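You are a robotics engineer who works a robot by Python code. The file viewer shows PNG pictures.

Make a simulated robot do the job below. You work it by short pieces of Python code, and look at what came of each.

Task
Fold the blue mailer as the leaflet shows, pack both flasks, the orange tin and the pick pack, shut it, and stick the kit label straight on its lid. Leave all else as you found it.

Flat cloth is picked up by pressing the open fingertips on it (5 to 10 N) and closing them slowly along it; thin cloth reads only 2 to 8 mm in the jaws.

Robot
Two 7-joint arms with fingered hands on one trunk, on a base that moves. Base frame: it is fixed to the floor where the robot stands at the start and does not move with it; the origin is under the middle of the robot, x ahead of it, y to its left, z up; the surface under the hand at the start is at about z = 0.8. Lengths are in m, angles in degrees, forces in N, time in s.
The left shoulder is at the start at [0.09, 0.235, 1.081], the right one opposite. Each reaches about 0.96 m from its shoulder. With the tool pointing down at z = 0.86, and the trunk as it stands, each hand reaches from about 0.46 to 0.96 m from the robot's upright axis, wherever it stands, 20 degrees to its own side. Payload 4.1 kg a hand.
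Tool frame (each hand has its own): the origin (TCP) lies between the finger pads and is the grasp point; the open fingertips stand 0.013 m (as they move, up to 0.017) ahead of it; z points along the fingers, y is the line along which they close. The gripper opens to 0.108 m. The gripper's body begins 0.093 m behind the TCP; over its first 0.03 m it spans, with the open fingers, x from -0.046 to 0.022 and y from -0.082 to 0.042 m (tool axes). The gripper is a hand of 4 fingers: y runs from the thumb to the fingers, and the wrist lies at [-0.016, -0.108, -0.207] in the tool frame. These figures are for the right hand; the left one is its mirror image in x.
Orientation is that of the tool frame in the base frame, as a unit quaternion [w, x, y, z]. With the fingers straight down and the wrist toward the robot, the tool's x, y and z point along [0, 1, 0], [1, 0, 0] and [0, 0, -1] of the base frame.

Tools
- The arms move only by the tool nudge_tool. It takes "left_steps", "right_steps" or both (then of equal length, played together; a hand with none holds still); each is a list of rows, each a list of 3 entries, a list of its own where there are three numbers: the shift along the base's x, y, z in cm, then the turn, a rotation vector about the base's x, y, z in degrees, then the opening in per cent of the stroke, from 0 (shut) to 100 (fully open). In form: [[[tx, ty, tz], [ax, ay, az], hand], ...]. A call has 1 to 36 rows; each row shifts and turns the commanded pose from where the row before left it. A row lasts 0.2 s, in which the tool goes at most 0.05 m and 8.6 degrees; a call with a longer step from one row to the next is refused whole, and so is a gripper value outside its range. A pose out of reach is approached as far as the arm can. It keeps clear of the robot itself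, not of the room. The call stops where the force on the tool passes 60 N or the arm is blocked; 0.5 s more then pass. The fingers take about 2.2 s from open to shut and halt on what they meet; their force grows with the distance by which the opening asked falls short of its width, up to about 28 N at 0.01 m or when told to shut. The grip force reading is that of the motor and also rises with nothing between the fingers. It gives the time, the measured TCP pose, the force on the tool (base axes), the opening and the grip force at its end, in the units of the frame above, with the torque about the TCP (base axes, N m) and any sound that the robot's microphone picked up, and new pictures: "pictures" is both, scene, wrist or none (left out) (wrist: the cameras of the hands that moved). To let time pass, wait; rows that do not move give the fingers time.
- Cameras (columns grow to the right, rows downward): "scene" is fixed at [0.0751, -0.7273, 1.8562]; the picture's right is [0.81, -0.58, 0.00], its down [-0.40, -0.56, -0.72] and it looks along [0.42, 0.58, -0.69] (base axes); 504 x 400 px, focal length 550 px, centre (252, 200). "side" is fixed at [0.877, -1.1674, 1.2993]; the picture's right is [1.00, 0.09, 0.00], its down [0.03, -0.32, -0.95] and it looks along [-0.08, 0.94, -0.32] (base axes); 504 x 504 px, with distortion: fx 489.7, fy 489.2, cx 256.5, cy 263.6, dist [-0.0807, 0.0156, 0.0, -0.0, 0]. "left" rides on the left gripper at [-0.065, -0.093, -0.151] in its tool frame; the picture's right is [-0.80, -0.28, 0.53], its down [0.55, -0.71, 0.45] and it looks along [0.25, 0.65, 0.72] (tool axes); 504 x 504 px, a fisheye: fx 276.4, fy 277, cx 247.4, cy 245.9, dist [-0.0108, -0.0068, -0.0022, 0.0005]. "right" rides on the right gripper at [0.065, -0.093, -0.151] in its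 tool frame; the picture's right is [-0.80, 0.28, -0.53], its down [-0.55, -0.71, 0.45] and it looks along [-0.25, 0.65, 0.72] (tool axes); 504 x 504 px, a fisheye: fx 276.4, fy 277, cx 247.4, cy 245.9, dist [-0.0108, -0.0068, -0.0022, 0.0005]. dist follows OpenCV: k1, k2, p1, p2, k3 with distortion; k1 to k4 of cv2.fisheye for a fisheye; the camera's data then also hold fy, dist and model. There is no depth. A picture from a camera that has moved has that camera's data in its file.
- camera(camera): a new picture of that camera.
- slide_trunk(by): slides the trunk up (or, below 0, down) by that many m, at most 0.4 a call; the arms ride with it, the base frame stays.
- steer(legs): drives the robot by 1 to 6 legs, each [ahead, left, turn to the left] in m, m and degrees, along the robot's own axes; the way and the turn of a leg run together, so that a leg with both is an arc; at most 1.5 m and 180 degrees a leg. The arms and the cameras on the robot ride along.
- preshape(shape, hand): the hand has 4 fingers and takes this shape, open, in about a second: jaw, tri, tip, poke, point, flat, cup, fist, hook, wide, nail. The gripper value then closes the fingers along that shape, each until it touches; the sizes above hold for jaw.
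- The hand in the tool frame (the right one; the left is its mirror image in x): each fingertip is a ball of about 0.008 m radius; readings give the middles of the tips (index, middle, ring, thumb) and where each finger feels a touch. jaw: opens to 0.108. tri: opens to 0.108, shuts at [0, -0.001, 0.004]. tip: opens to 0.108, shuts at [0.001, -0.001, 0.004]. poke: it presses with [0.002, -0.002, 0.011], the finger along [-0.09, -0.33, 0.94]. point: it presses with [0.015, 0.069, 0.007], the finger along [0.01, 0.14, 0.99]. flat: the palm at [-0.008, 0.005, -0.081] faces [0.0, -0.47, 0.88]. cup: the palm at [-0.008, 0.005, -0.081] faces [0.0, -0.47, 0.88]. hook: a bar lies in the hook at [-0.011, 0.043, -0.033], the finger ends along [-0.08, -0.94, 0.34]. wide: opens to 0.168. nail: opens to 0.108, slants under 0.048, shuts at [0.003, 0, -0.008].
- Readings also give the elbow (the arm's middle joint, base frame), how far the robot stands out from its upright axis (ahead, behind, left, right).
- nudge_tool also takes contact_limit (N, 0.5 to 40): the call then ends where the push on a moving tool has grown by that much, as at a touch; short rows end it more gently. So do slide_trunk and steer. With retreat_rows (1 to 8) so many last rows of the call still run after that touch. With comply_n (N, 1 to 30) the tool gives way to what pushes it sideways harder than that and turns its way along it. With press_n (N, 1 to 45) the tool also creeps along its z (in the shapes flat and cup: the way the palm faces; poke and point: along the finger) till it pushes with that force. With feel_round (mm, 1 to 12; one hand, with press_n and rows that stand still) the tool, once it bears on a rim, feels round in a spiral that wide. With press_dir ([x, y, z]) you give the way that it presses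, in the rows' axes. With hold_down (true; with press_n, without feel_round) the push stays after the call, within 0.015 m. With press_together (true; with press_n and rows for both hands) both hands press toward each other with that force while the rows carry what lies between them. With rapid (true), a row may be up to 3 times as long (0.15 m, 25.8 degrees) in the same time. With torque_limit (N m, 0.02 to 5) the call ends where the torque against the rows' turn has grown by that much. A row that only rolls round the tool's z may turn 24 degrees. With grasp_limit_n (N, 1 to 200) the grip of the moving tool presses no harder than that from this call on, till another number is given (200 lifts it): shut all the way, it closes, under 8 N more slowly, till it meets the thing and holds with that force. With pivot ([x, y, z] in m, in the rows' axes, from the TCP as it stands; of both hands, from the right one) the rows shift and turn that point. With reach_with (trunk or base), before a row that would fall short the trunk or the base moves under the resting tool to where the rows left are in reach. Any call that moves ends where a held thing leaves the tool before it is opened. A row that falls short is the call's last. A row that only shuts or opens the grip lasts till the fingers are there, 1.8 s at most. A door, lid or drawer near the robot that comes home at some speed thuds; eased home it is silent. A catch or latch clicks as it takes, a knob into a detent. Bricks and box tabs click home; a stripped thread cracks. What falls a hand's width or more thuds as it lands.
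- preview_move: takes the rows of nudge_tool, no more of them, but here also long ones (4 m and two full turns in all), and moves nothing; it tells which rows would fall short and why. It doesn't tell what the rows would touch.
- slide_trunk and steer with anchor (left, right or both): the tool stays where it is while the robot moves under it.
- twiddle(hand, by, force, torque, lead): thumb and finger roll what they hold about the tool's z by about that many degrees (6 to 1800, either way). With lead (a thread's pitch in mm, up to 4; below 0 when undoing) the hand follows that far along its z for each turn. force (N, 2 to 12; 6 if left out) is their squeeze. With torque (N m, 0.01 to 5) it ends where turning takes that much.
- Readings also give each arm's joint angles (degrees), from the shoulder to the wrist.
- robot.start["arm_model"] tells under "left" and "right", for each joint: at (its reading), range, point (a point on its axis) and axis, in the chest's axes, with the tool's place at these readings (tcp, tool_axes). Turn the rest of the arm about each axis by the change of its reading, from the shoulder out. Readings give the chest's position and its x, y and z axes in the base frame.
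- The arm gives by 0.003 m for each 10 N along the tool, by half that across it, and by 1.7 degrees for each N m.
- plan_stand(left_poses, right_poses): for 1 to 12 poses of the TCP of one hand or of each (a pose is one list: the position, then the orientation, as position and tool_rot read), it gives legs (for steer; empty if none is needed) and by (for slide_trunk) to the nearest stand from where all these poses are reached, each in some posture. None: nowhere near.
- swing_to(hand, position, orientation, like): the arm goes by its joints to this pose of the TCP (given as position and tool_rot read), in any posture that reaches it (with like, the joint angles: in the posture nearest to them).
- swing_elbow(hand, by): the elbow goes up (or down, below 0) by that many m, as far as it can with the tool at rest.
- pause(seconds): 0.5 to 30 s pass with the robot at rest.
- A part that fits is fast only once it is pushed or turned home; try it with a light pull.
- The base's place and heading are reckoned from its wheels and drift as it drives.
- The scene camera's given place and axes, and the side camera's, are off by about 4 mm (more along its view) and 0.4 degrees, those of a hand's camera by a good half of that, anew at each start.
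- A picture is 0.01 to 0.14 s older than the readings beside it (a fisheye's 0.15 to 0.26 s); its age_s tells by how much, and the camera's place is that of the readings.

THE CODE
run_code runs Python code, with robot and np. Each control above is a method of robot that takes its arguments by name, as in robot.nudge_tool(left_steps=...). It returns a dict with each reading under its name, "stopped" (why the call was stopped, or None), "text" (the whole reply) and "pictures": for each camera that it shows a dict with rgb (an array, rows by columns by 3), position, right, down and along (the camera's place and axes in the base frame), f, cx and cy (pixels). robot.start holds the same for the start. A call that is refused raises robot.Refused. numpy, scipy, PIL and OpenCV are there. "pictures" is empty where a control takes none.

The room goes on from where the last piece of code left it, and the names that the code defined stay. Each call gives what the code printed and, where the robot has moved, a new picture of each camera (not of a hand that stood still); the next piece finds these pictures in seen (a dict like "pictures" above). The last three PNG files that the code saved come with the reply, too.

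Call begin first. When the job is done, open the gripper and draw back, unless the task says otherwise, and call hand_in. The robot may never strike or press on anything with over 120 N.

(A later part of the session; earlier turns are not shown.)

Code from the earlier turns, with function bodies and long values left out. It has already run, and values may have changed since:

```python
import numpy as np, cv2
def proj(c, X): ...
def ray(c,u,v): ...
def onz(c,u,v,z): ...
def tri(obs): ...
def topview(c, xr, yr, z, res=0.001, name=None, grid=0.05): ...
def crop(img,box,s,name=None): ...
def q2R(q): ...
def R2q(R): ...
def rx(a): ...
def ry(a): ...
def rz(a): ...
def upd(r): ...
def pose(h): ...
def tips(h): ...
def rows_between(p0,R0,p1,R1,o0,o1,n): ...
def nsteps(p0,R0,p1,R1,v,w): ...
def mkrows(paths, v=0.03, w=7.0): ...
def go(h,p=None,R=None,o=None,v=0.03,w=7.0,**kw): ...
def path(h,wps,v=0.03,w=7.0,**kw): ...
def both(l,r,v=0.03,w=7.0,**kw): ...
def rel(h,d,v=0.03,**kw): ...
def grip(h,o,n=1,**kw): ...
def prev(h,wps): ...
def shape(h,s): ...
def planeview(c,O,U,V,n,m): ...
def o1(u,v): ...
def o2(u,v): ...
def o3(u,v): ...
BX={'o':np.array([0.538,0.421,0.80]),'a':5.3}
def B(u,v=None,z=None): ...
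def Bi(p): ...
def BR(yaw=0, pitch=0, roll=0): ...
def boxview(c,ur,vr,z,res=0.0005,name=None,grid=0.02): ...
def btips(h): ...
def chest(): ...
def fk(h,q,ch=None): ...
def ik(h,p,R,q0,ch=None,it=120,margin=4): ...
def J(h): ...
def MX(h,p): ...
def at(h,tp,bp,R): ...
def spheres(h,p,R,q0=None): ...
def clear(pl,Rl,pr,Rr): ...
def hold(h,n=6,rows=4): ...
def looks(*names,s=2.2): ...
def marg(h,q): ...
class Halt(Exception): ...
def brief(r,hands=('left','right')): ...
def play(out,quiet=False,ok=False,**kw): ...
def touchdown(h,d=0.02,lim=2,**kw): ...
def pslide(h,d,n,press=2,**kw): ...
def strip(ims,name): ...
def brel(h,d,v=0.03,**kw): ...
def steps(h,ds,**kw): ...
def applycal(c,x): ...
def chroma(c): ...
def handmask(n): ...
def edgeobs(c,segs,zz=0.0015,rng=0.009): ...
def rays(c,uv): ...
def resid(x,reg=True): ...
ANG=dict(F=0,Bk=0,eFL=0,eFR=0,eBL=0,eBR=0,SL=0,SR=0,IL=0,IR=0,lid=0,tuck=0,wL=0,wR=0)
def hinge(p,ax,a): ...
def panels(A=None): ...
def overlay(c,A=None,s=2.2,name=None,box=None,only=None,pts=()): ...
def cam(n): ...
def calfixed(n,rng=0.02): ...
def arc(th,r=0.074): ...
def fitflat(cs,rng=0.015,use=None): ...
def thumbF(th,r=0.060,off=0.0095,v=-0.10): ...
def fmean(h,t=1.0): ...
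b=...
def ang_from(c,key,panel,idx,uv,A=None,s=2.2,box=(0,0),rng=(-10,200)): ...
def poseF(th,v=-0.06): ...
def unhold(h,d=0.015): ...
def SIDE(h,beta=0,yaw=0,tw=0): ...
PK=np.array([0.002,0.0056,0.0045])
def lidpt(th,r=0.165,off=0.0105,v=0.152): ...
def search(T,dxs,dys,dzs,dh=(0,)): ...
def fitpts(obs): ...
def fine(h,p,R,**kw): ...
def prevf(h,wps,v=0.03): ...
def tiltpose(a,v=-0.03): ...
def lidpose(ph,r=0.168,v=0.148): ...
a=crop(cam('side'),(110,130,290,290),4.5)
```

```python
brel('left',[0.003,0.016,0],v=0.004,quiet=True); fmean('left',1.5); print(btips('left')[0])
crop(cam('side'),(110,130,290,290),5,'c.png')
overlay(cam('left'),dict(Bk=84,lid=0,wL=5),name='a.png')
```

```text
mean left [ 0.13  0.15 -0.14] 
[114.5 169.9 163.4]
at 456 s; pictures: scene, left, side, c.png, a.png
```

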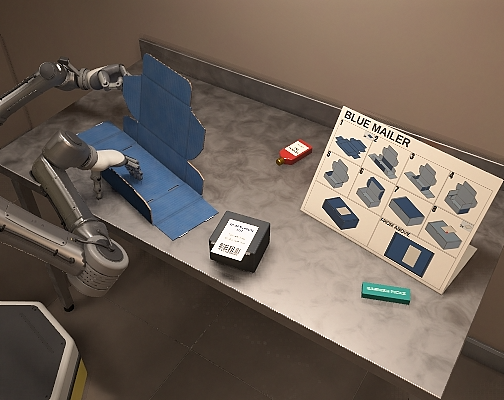

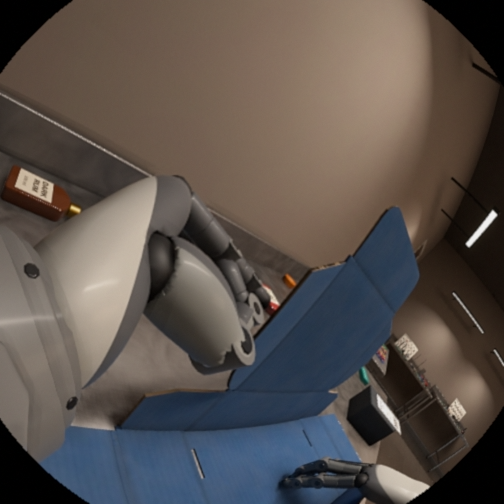

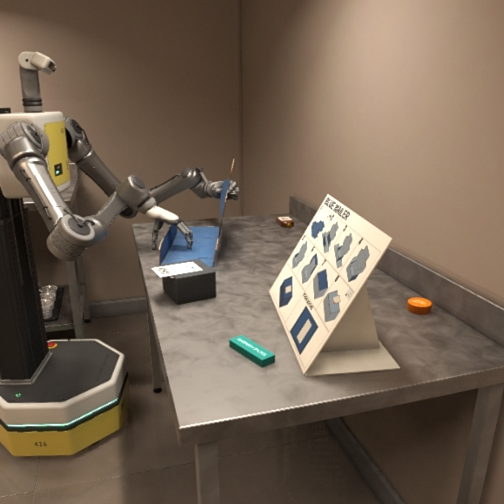

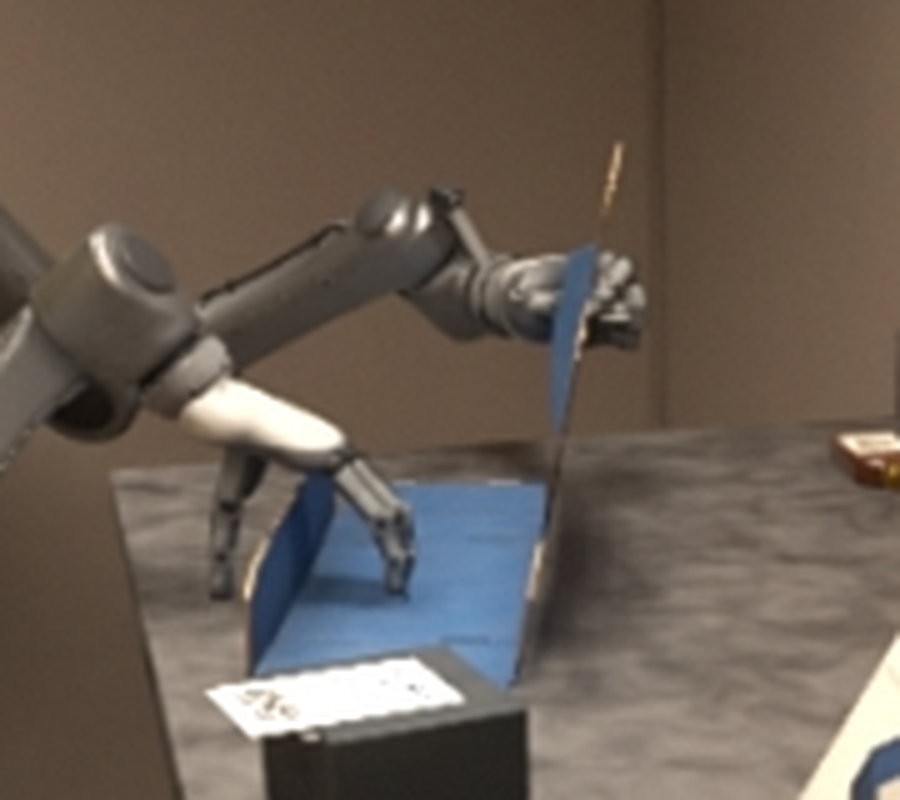

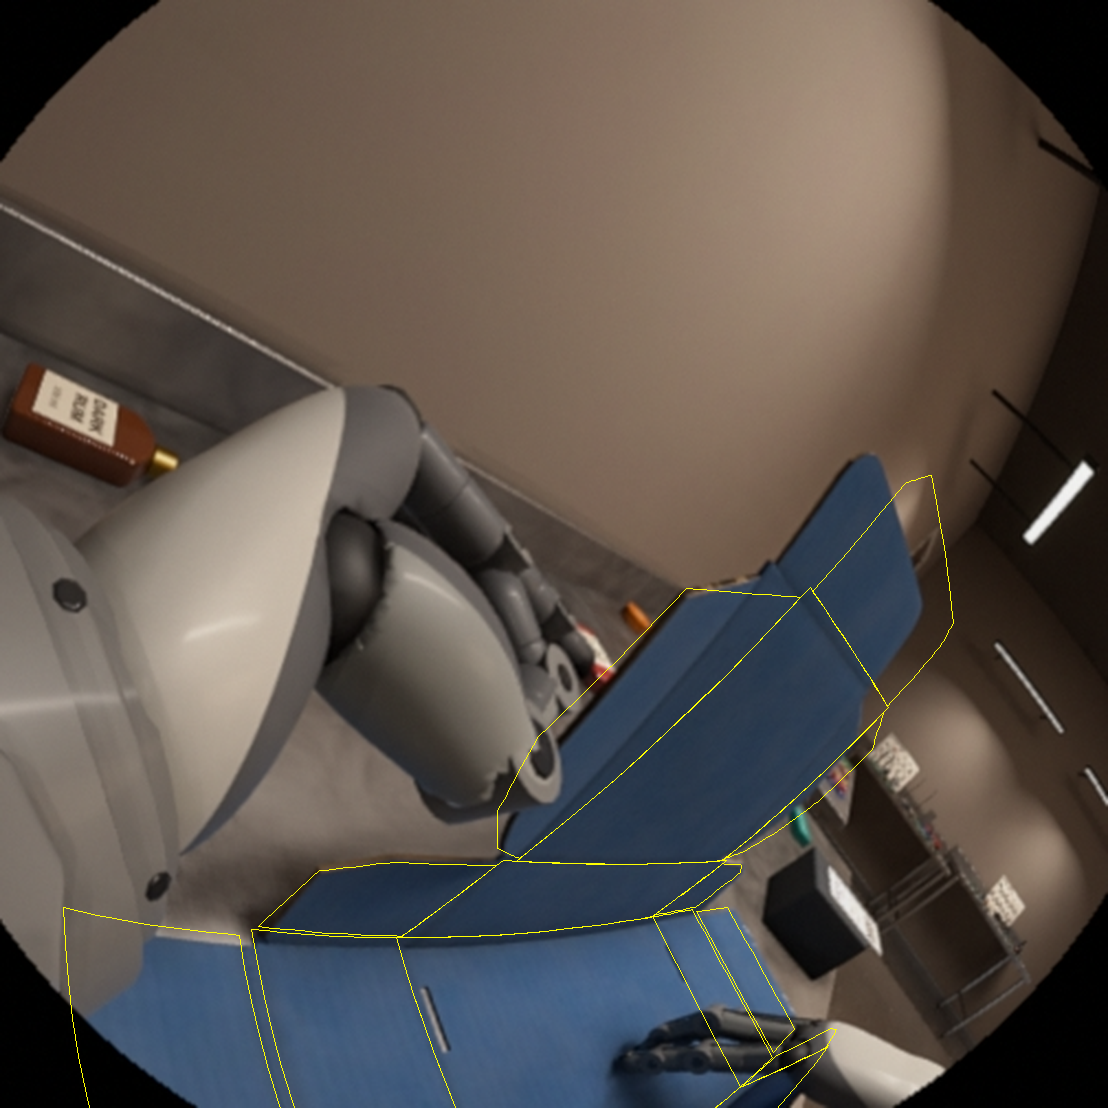

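```python
path('left',[lidpose(81,v=0.156)]+[lidpose(p,v=0.151) for p in np.arange(90,126.1,4)],v=0.007,quiet=True); fmean('left',1.0); print(btips('left')[0])
a=crop(cam('side'),(110,130,290,290),4.5)
path('left',[lidpose(p,v=np.interp(p,[90,126],[0.168,0.151])) for p in np.arange(122,81,-4)],v=0.006,quiet=True); fmean('left',1.0)
strip([a,crop(cam('side'),(110,130,290,290),4.5)],'c.png')
overlay(cam('left'),dict(Bk=90,lid=0,wL=15),name='a.png')
```

```text
mean left [ 0.96 -0.12  0.11] [[-0.0021, -0.0089, 0.004], None, None, [-0.0024, -0.019, -0.0217]]
[-25.9 153.6 133.1]
   mean left [ 0.01 -0.09 -0.01]
at 471 s; pictures: scene, left, side, c.png, a.png
```

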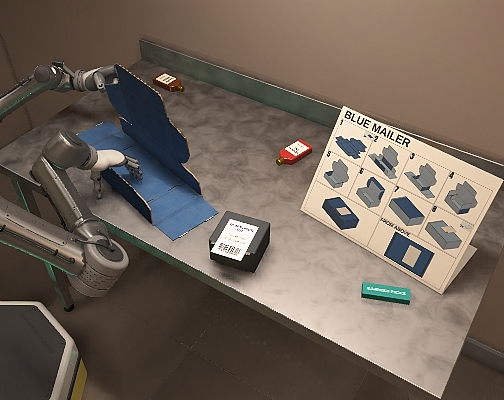

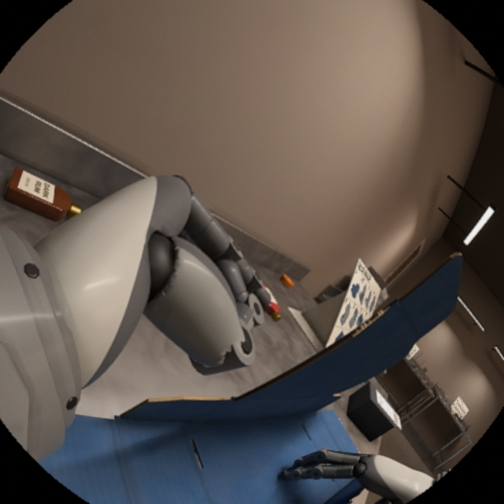

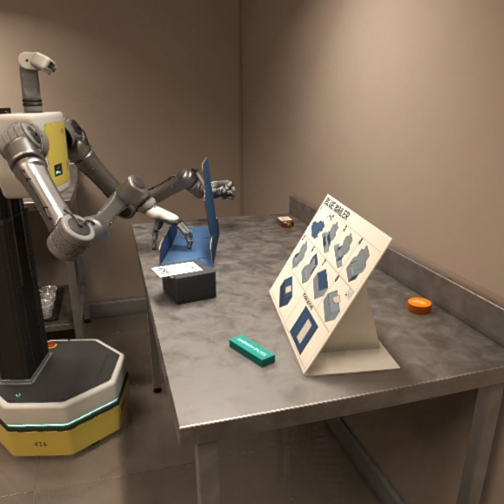

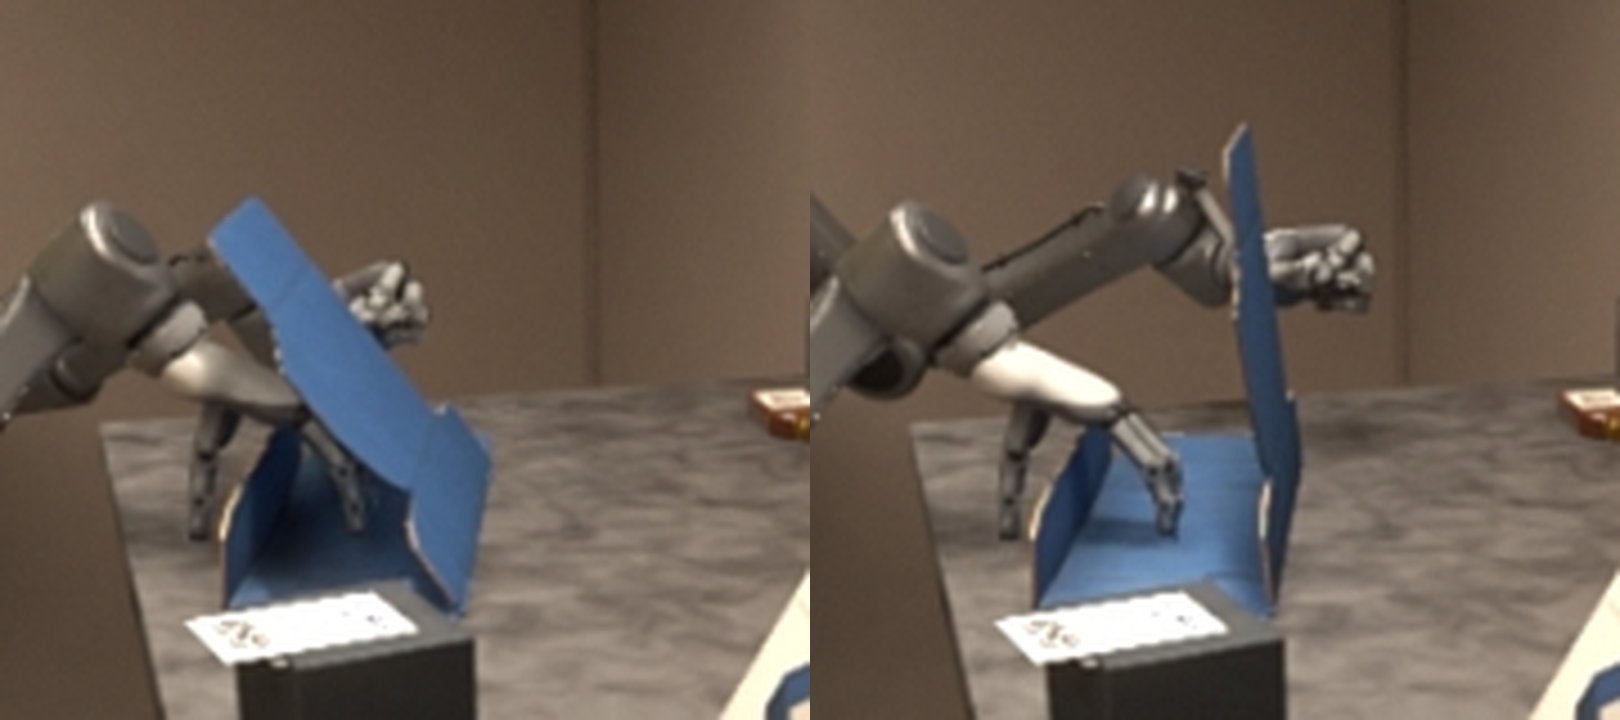

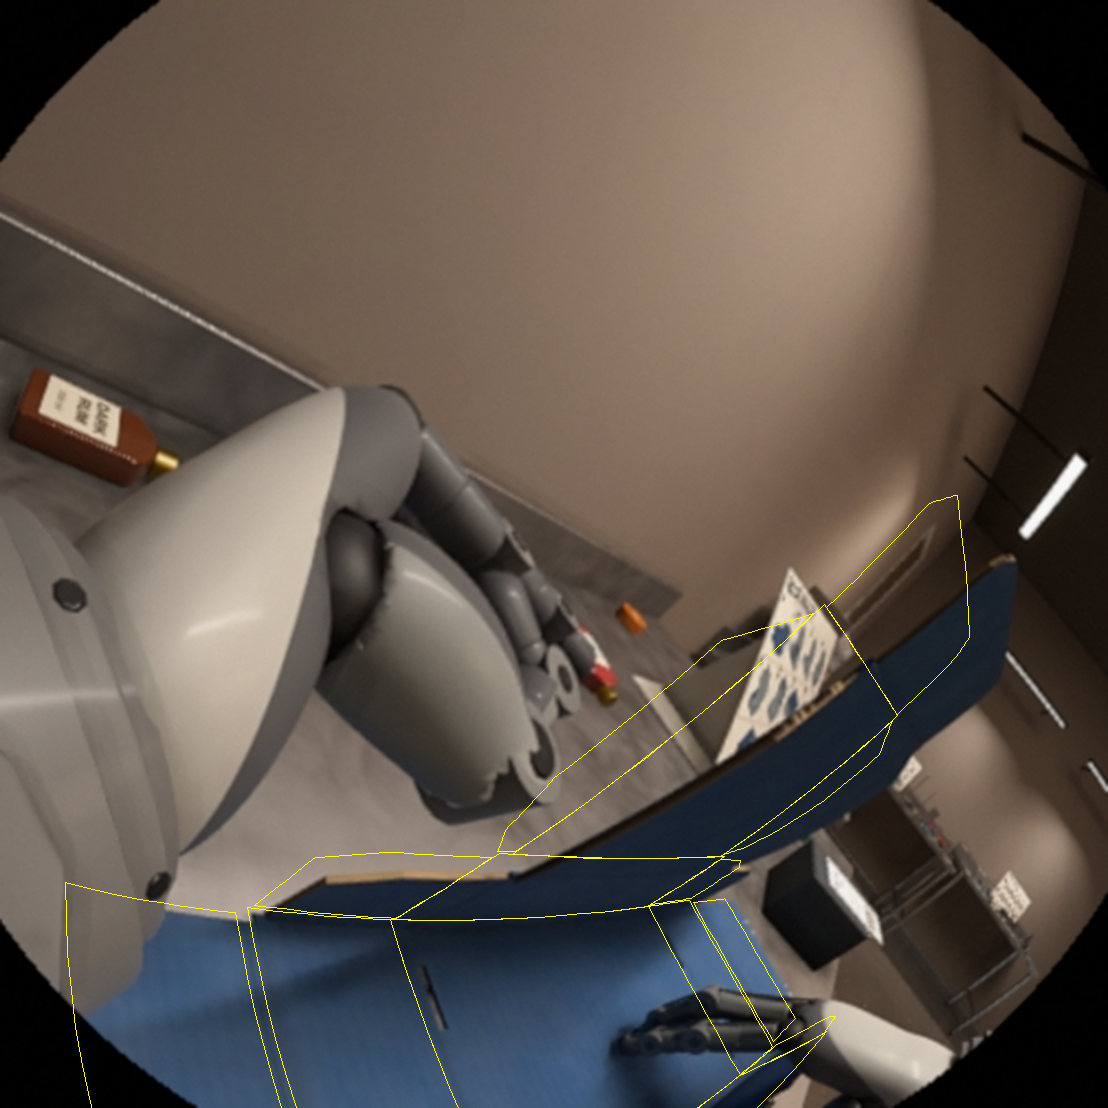

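```python
R=SIDE('left',5,3,0)
P_=lambda u,v,z: (at('left',PK,[u,v,z],R),R,None)
path('left',[P_(0.10,0.215,0.165),P_(0.015,0.215,0.16),P_(0.015,0.16,0.16)],v=0.015,quiet=True)
path('left',[P_(0.064,0.16,0.16)],v=0.004,quiet=True); fmean('left',0.6); print(btips('left')[0])
path('left',[P_(0.03,0.16,0.16),P_(0.02,0.23,0.16)],v=0.01,quiet=True); robot.pause(seconds=0.5)
overlay(cam('left'),dict(Bk=90,lid=0,wL=15),name='a.png'); overlay(cam('side'),dict(Bk=90,lid=0,wL=15),box=(110,130,290,290),s=6,name='c.png')
```

```text
mean left [-0.09 -0.17 -0.03] 
[ 58.2 159.6 160.7]
at 484 s; pictures: scene, left, side, a.png, c.png
```

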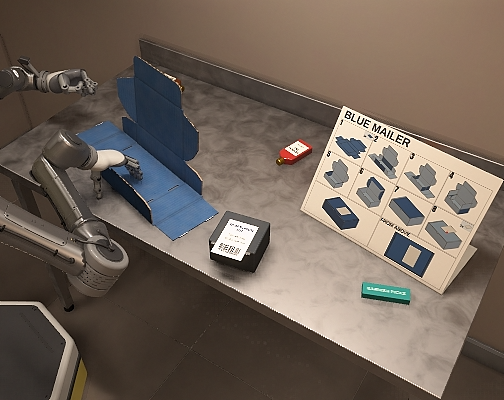

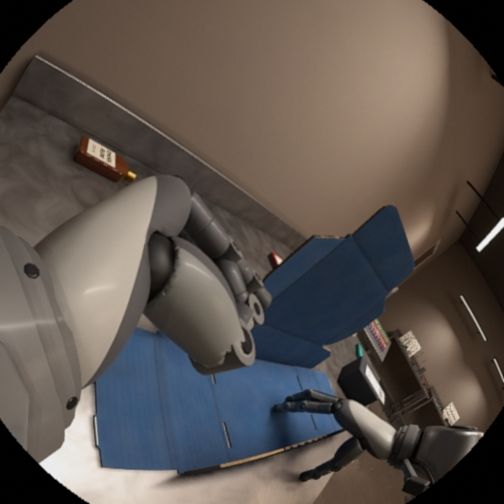

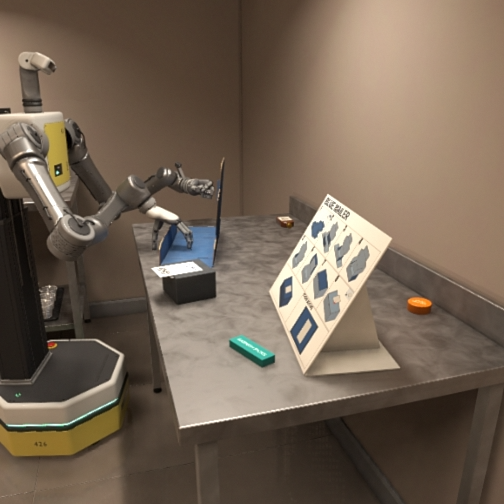

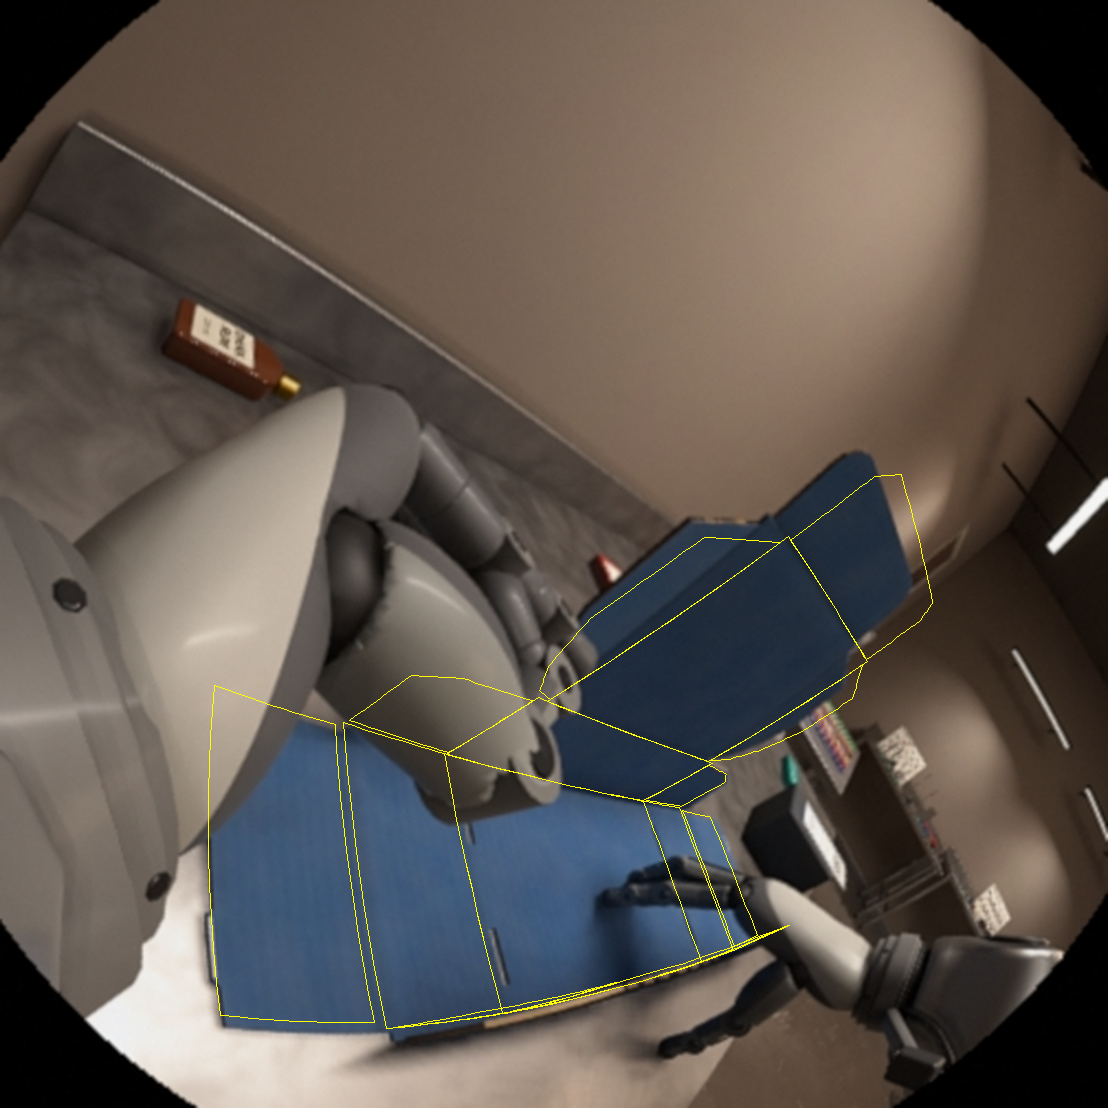

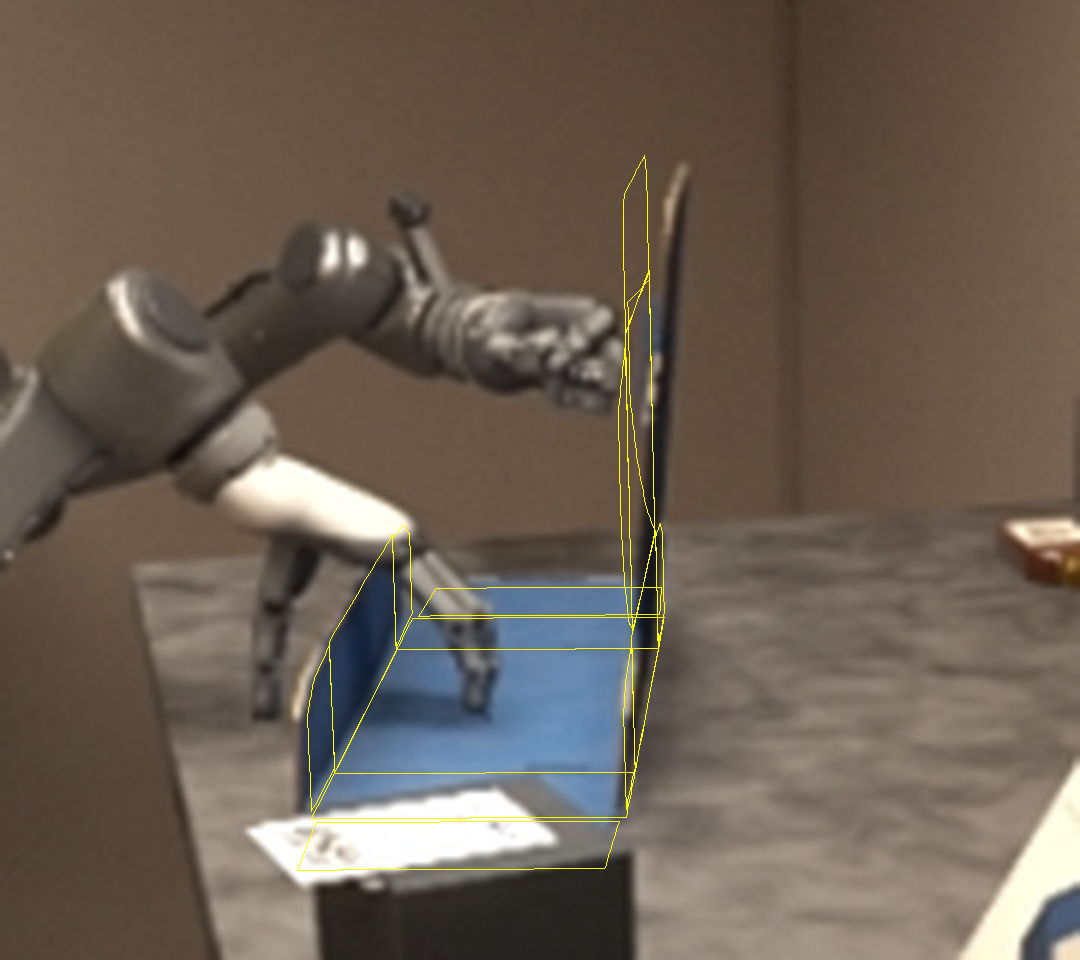

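```python
ANG.update(F=90,Bk=88,lid=-4,wL=14)
cl=cam('left'); cr=cam('right')
fitpts([(cl,501,956,2.2,(-0.043,0.119,0.001)),(cl,222,1026,2.2,(-0.0755,0.278,0.001)),(cr,365,294,2.2,(0.043,0.119,0.001)),(cr,906,888,2.2,(-0.0755,-0.278,0.001))])
def earpt(al,back,s,r=0.060,off=0.0105,z=0.03):
    t=np.radians(al); f=-1 if back else 1
    return np.array([-f*0.0815+f*(r*np.sin(t)-off*np.cos(t)),s*(0.1225+r*np.cos(t)+off*np.sin(t)),z])
RE=SIDE('left',24,0)
def eb(al): return (at('left',PK,earpt(al,1,1,r=0.063-0.005*min(1,max(al,0)/60)),RE),RE,None)
prevf('left',[(at('left',PK,[0.06,0.26,0.12],RE),RE,None),(at('left',PK,[0.105,0.24,0.04],RE),RE,None)]+[eb(a) for a in (-8,30,60,90,125)])
path('left',[(at('left',PK,[0.06,0.26,0.12],RE),RE,None),(at('left',PK,[0.105,0.24,0.05],RE),RE,None)],quiet=True)
fine('left',at('left',PK,[0.105,0.23,0.03],RE),RE,v=0.005,contact_limit=2)
go('left',*eb(-10),v=0.005,contact_limit=1.5); print(btips('left'))
overlay(cam('left'),name='a.png'); overlay(cam('right'),name='b.png')
```

```text
res [[-1.2, -2.9], [0.2, 2.4], [1.1, 1.8], [-0.2, -1.3]]
{'o': array([0.51843497, 0.43881344, 0.8       ]), 'a': np.float64(6.7207183984945305)}
17 every row is in reach
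t=489.8 | l box=[99.0, 234.3, 30.7] F=[0.3, -0.2, 0.2] op=0.0000 g=0.0
    right_still pressing with: 26
    right_touch: [-, [-0.0114, 0.0639, 0.0117], -, [-0.0036, -0.0646, 0.0091]]
t=492.3 | l box=[95.7, 186.8, 31.5] F=[0.3, -0.1, -0.6] op=0.0000 g=0.1
    right_still pressing with: 26
    right_touch: [-, [-0.0106, 0.064, 0.0129], -, [-0.0045, -0.0655, 0.0082]]
[[ 95.5 182.4  32.6]
 [ 91.5 237.1  44.3]
 [ 87.3 251.8  31.4]
 [ 92.5 225.   54.8]]
at 493 s; pictures: scene, left, side, a.png, b.png
```

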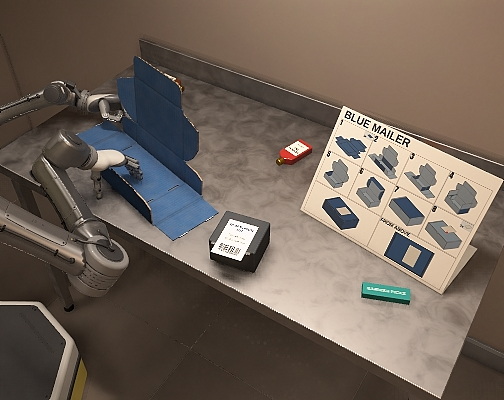

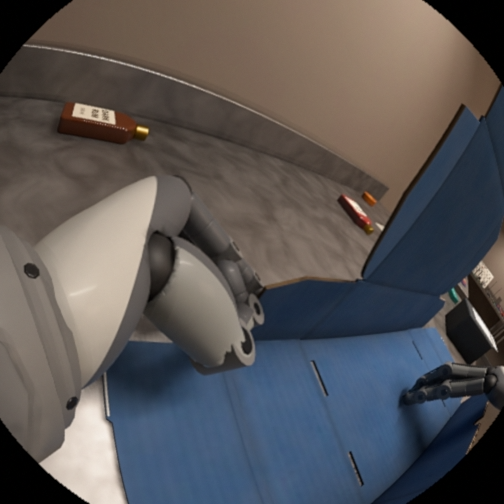

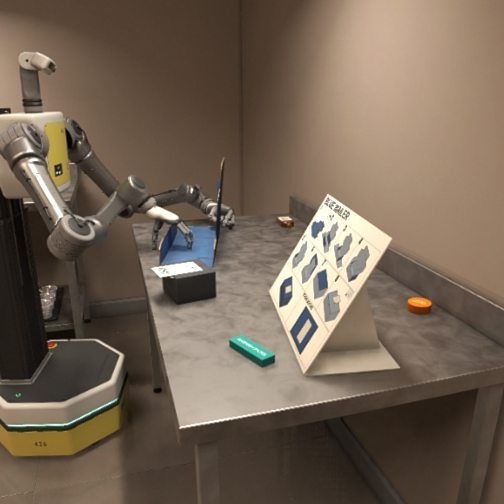

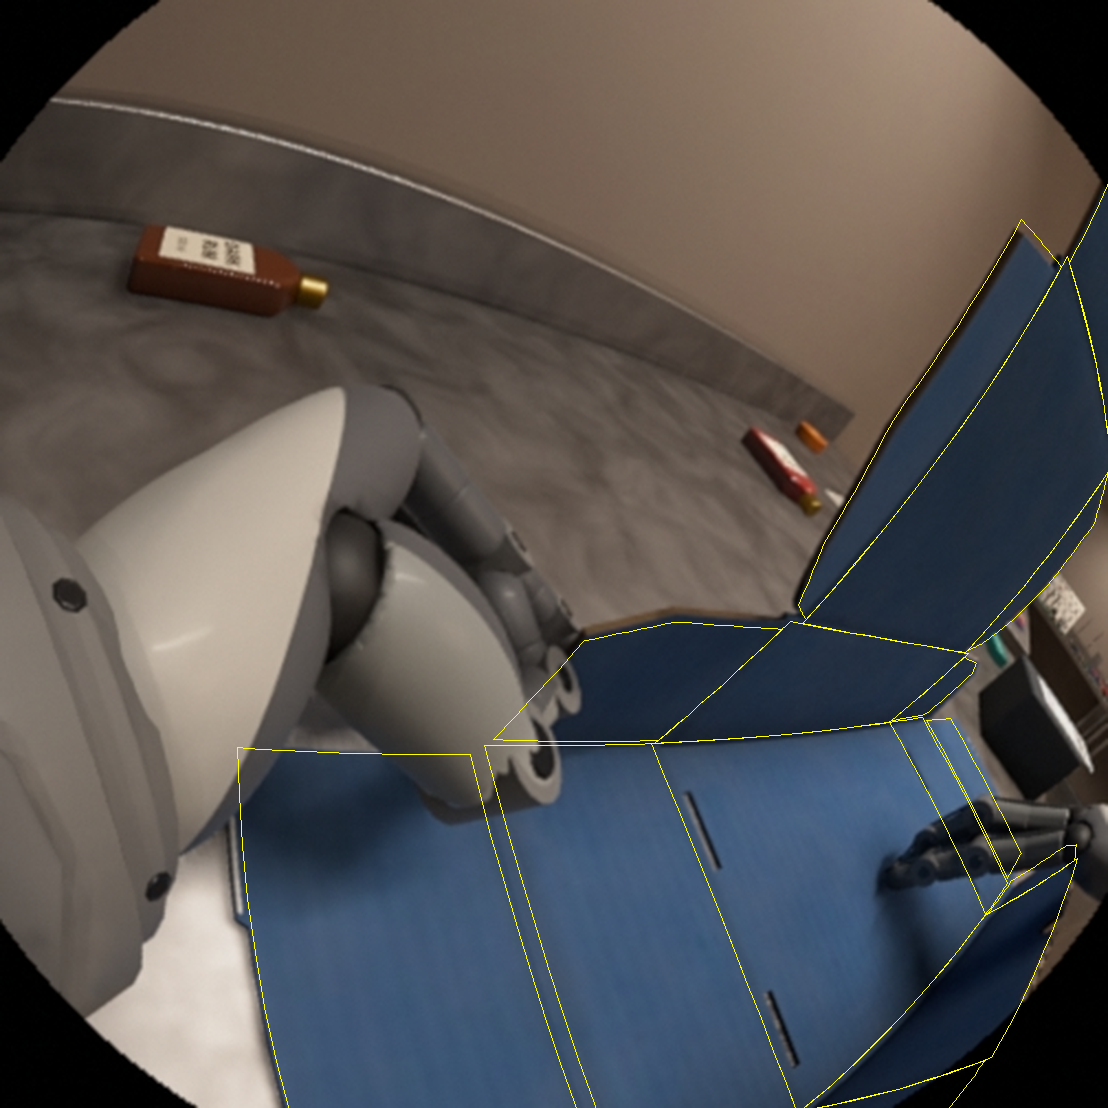

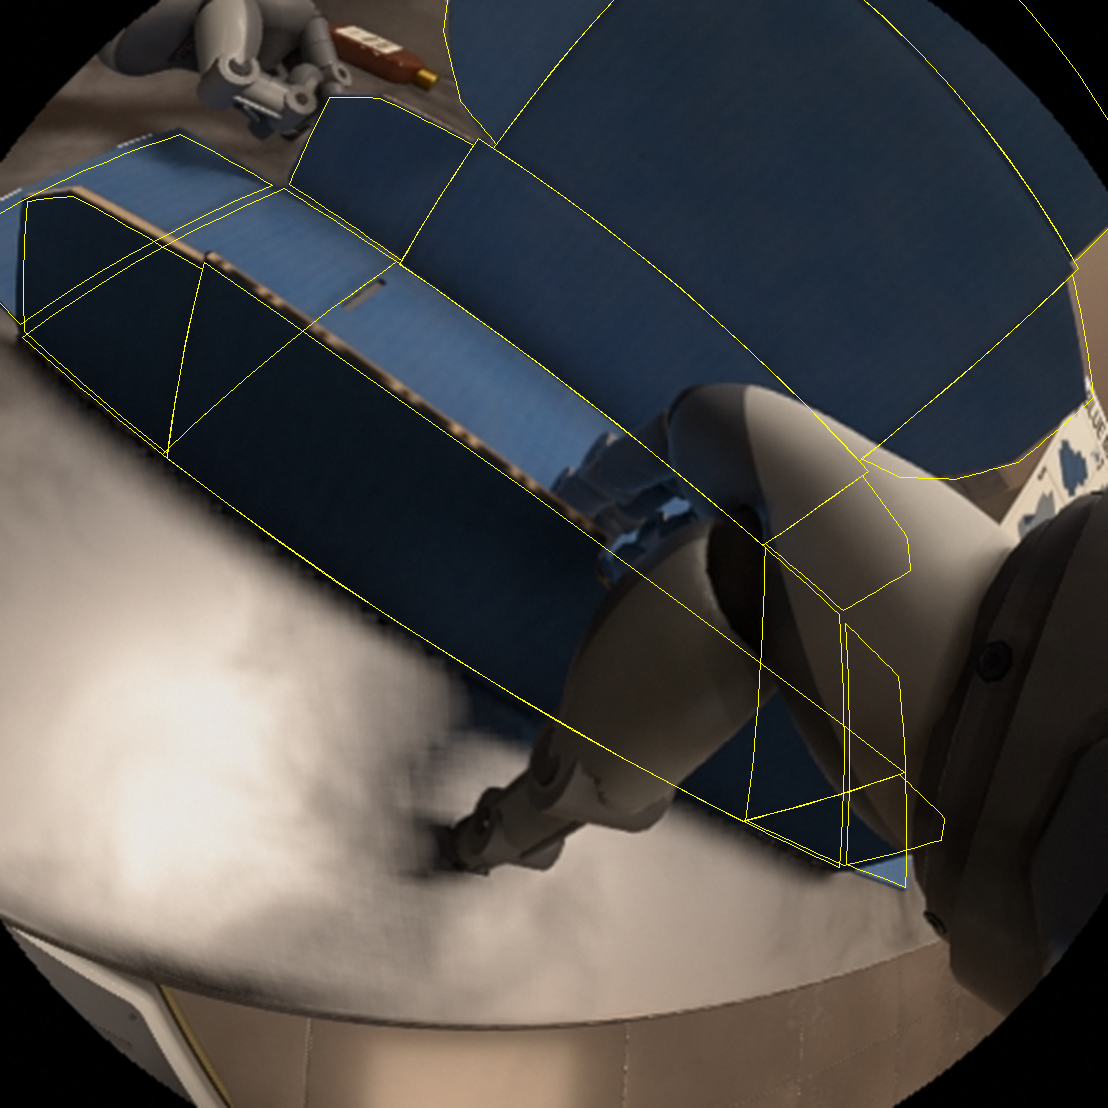

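```python
path('left',[eb(a) for a in np.arange(0,60.1,6)],v=0.006,quiet=True); fmean('left',0.6); print(btips('left')[0])
a=overlay(cam('right'),dict(eBL=60),box=(20,0,300,220),s=3.2)
path('left',[eb(a) for a in np.arange(66,126.1,6)],v=0.006,quiet=True); fmean('left',0.6); print(btips('left')[0])
b=overlay(cam('right'),dict(eBL=126),box=(20,0,300,220),s=3.2); strip([a,b],'b.png')
p,R,_=eb(126)
path('left',[eb(110),eb(95),(at('left',PK,[0.02,0.17,0.035],RE),RE,None),(at('left',PK,[0.02,0.22,0.07],RE),RE,None)],v=0.008,quiet=True); robot.pause(seconds=0.5)
overlay(cam('left'),dict(eBL=90),name='a.png'); overlay(cam('right'),dict(eBL=90),name='c.png')
```

```text
mean left [0.82 0.79 0.02] [[-0.0074, -0.0067, 0.0086], None, None, None]
[ 24.8 163.   33.8]
t=506.1 | l box=[21.8, 117.6, 27.5] F=[-0.6, 2.5, 0.4] op=0.0000 g=0.0
    left_touch: [[-0.0064, 0.0001, 0.0108], -, -, -]
    right_still pressing with: 26
    right_touch: [-, [-0.0108, 0.0628, 0.0122], -, [-0.0041, -0.0653, 0.0092]]
    the left forearm leant on something, up to 69 N
    hardest press of base, trunk or arm so far: 69 N
    stops so far: 1
    stopped in row 21 (left hand): the arm was blocked (forearm on something outside); the commanded pose is now the measured one
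Traceback (most recent call last):
  File "code70", line 4, in <module>
    path('left',[eb(a) for a in np.arange(66,126.1,6)],v=0.006,quiet=True); fmean('left',0.6); print(btips('left')[0])
    ~~~~^^^^^^^^^^^^^^^^^^^^^^^^^^^^^^^^^^^^^^^^^^^^^^^^^^^^^^^^^^^^^^^^^^
Halt: halt
at 506 s; hardest press of base, trunk or arm so far: 69 N; pictures: scene, left, side
```

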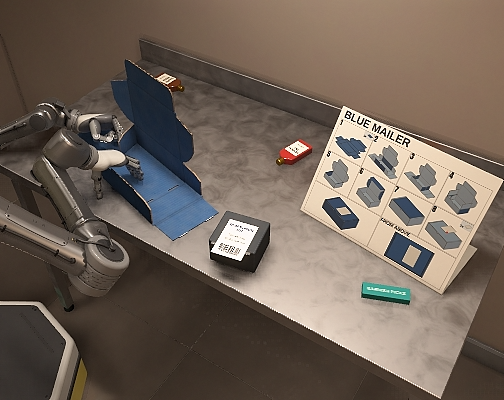

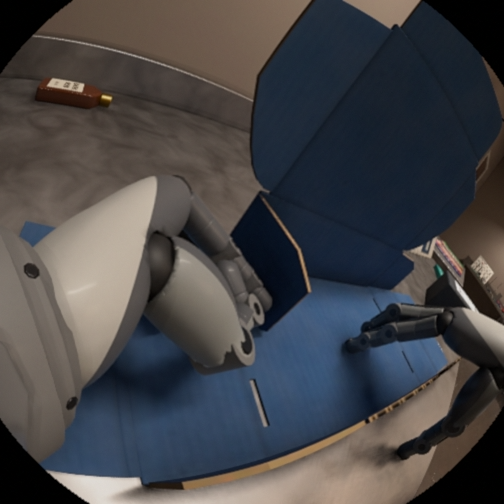

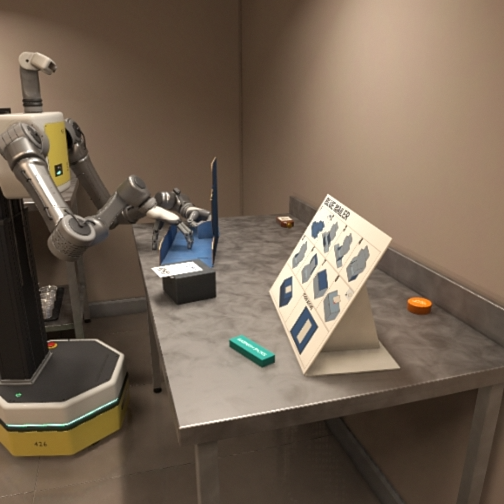

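```python
import time, inspect
r=robot.pause(seconds=0.5); upd(r)
print(r['text'])
f=fk('left',J('left'))
print([np.round(x,3) for x in f])
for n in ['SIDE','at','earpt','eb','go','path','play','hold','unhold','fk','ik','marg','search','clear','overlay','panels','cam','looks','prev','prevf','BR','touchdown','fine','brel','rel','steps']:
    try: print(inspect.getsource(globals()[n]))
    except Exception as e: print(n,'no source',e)
```

```text
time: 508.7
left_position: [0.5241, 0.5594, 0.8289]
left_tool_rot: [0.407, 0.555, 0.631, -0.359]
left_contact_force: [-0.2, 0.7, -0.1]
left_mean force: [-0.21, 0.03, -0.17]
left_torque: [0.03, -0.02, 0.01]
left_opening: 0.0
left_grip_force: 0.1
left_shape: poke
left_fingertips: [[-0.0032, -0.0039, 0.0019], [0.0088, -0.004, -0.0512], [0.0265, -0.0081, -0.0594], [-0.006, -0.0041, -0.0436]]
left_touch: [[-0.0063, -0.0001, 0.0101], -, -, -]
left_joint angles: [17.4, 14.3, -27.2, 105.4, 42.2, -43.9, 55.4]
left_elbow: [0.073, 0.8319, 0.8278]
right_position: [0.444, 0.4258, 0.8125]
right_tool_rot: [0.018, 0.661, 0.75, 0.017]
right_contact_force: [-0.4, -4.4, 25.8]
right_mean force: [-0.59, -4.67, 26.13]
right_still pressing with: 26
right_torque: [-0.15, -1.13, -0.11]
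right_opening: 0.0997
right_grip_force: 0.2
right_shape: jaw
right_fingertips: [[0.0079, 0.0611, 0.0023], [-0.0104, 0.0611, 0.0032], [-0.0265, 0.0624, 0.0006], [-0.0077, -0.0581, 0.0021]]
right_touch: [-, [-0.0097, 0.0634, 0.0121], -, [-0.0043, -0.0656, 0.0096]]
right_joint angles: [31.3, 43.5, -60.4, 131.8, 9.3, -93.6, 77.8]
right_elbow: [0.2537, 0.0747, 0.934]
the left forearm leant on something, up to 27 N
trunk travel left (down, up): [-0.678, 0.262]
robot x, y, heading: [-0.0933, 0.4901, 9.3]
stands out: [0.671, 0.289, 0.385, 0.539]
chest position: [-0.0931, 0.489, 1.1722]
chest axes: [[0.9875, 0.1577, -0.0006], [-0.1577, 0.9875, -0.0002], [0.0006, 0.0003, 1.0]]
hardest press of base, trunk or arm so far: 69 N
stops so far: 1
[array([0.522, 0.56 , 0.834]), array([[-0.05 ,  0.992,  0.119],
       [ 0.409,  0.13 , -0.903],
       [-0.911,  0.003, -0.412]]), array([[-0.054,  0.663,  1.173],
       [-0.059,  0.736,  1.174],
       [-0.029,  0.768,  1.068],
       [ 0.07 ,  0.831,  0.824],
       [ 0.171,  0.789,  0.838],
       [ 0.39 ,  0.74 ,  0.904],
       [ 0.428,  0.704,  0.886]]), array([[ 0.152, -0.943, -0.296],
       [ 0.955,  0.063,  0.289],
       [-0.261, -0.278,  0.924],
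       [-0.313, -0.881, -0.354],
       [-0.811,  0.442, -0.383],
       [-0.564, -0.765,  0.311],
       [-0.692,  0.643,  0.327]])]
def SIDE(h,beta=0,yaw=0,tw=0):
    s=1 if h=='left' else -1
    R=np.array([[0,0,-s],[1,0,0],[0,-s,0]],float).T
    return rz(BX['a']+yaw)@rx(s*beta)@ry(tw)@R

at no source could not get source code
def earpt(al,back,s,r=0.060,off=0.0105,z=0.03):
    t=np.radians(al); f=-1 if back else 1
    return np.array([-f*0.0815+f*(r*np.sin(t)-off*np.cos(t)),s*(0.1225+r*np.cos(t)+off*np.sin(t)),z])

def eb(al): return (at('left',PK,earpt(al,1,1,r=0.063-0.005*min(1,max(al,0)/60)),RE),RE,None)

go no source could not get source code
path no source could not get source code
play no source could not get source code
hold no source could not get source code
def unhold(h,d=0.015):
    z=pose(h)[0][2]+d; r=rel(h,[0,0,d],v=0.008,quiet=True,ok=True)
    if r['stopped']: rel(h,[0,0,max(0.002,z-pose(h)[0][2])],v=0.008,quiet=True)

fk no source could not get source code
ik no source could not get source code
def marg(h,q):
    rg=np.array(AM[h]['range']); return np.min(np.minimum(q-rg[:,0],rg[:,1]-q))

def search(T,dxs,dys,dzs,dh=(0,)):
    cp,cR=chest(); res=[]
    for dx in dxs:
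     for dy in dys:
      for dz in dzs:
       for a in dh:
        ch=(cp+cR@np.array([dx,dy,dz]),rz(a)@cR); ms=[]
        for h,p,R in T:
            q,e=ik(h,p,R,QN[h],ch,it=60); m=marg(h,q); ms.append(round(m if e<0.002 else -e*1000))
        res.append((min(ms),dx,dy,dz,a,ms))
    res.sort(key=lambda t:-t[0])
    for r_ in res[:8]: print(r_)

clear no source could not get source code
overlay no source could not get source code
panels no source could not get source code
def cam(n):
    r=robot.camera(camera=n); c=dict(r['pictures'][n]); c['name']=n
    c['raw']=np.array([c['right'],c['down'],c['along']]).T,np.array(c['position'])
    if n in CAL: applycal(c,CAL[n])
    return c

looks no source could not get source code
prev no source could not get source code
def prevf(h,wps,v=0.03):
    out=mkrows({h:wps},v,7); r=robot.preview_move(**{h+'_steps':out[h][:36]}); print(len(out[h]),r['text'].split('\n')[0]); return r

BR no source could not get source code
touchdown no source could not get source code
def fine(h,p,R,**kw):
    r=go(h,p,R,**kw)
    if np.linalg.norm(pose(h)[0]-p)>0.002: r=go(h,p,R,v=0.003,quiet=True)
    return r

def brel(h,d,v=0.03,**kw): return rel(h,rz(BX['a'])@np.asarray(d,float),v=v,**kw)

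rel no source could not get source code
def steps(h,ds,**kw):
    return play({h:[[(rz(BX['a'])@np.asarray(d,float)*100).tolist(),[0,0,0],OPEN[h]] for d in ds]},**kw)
at 509 s; hardest press of base, trunk or arm so far: 69 N; pictures: scene, side
```

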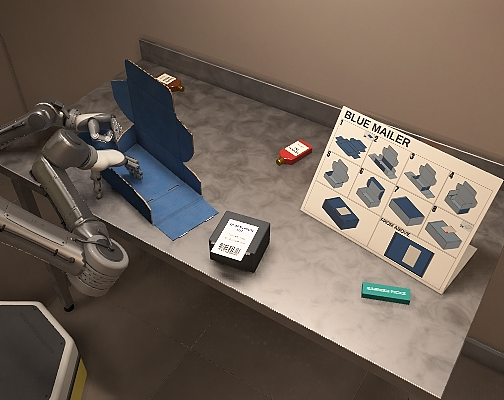

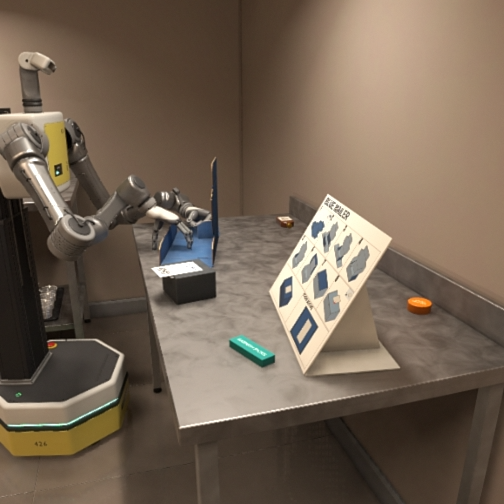

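```python
r=robot.swing_elbow(hand='left',by=0.10); upd(r); print(r['text'])
import glob
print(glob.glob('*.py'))
```

```text
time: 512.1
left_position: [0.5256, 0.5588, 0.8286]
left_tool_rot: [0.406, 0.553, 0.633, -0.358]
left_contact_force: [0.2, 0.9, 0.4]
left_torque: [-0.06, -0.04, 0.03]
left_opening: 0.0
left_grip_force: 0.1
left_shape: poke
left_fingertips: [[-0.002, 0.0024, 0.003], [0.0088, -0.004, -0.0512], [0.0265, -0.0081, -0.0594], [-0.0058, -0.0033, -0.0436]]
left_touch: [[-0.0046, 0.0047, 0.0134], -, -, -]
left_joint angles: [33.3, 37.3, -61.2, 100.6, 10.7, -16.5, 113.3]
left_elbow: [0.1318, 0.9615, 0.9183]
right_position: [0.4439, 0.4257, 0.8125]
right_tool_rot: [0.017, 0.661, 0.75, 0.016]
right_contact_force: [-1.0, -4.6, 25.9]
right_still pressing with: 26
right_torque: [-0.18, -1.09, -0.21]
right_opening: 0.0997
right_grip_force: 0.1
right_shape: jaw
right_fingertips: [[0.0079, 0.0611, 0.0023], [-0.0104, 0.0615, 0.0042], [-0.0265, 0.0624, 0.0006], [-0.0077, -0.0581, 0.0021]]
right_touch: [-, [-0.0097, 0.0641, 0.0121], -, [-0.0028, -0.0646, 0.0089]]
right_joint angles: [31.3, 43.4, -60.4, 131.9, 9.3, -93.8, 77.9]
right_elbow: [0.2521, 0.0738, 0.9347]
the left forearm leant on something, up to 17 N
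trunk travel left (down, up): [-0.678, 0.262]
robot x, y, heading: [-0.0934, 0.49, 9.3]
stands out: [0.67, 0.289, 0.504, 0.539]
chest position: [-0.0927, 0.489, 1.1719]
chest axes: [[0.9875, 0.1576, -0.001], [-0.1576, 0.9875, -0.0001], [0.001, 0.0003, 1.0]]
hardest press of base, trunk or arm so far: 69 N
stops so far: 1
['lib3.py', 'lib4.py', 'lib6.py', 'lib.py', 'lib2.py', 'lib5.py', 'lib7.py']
at 512 s; hardest press of base, trunk or arm so far: 69 N; pictures: scene, side
```

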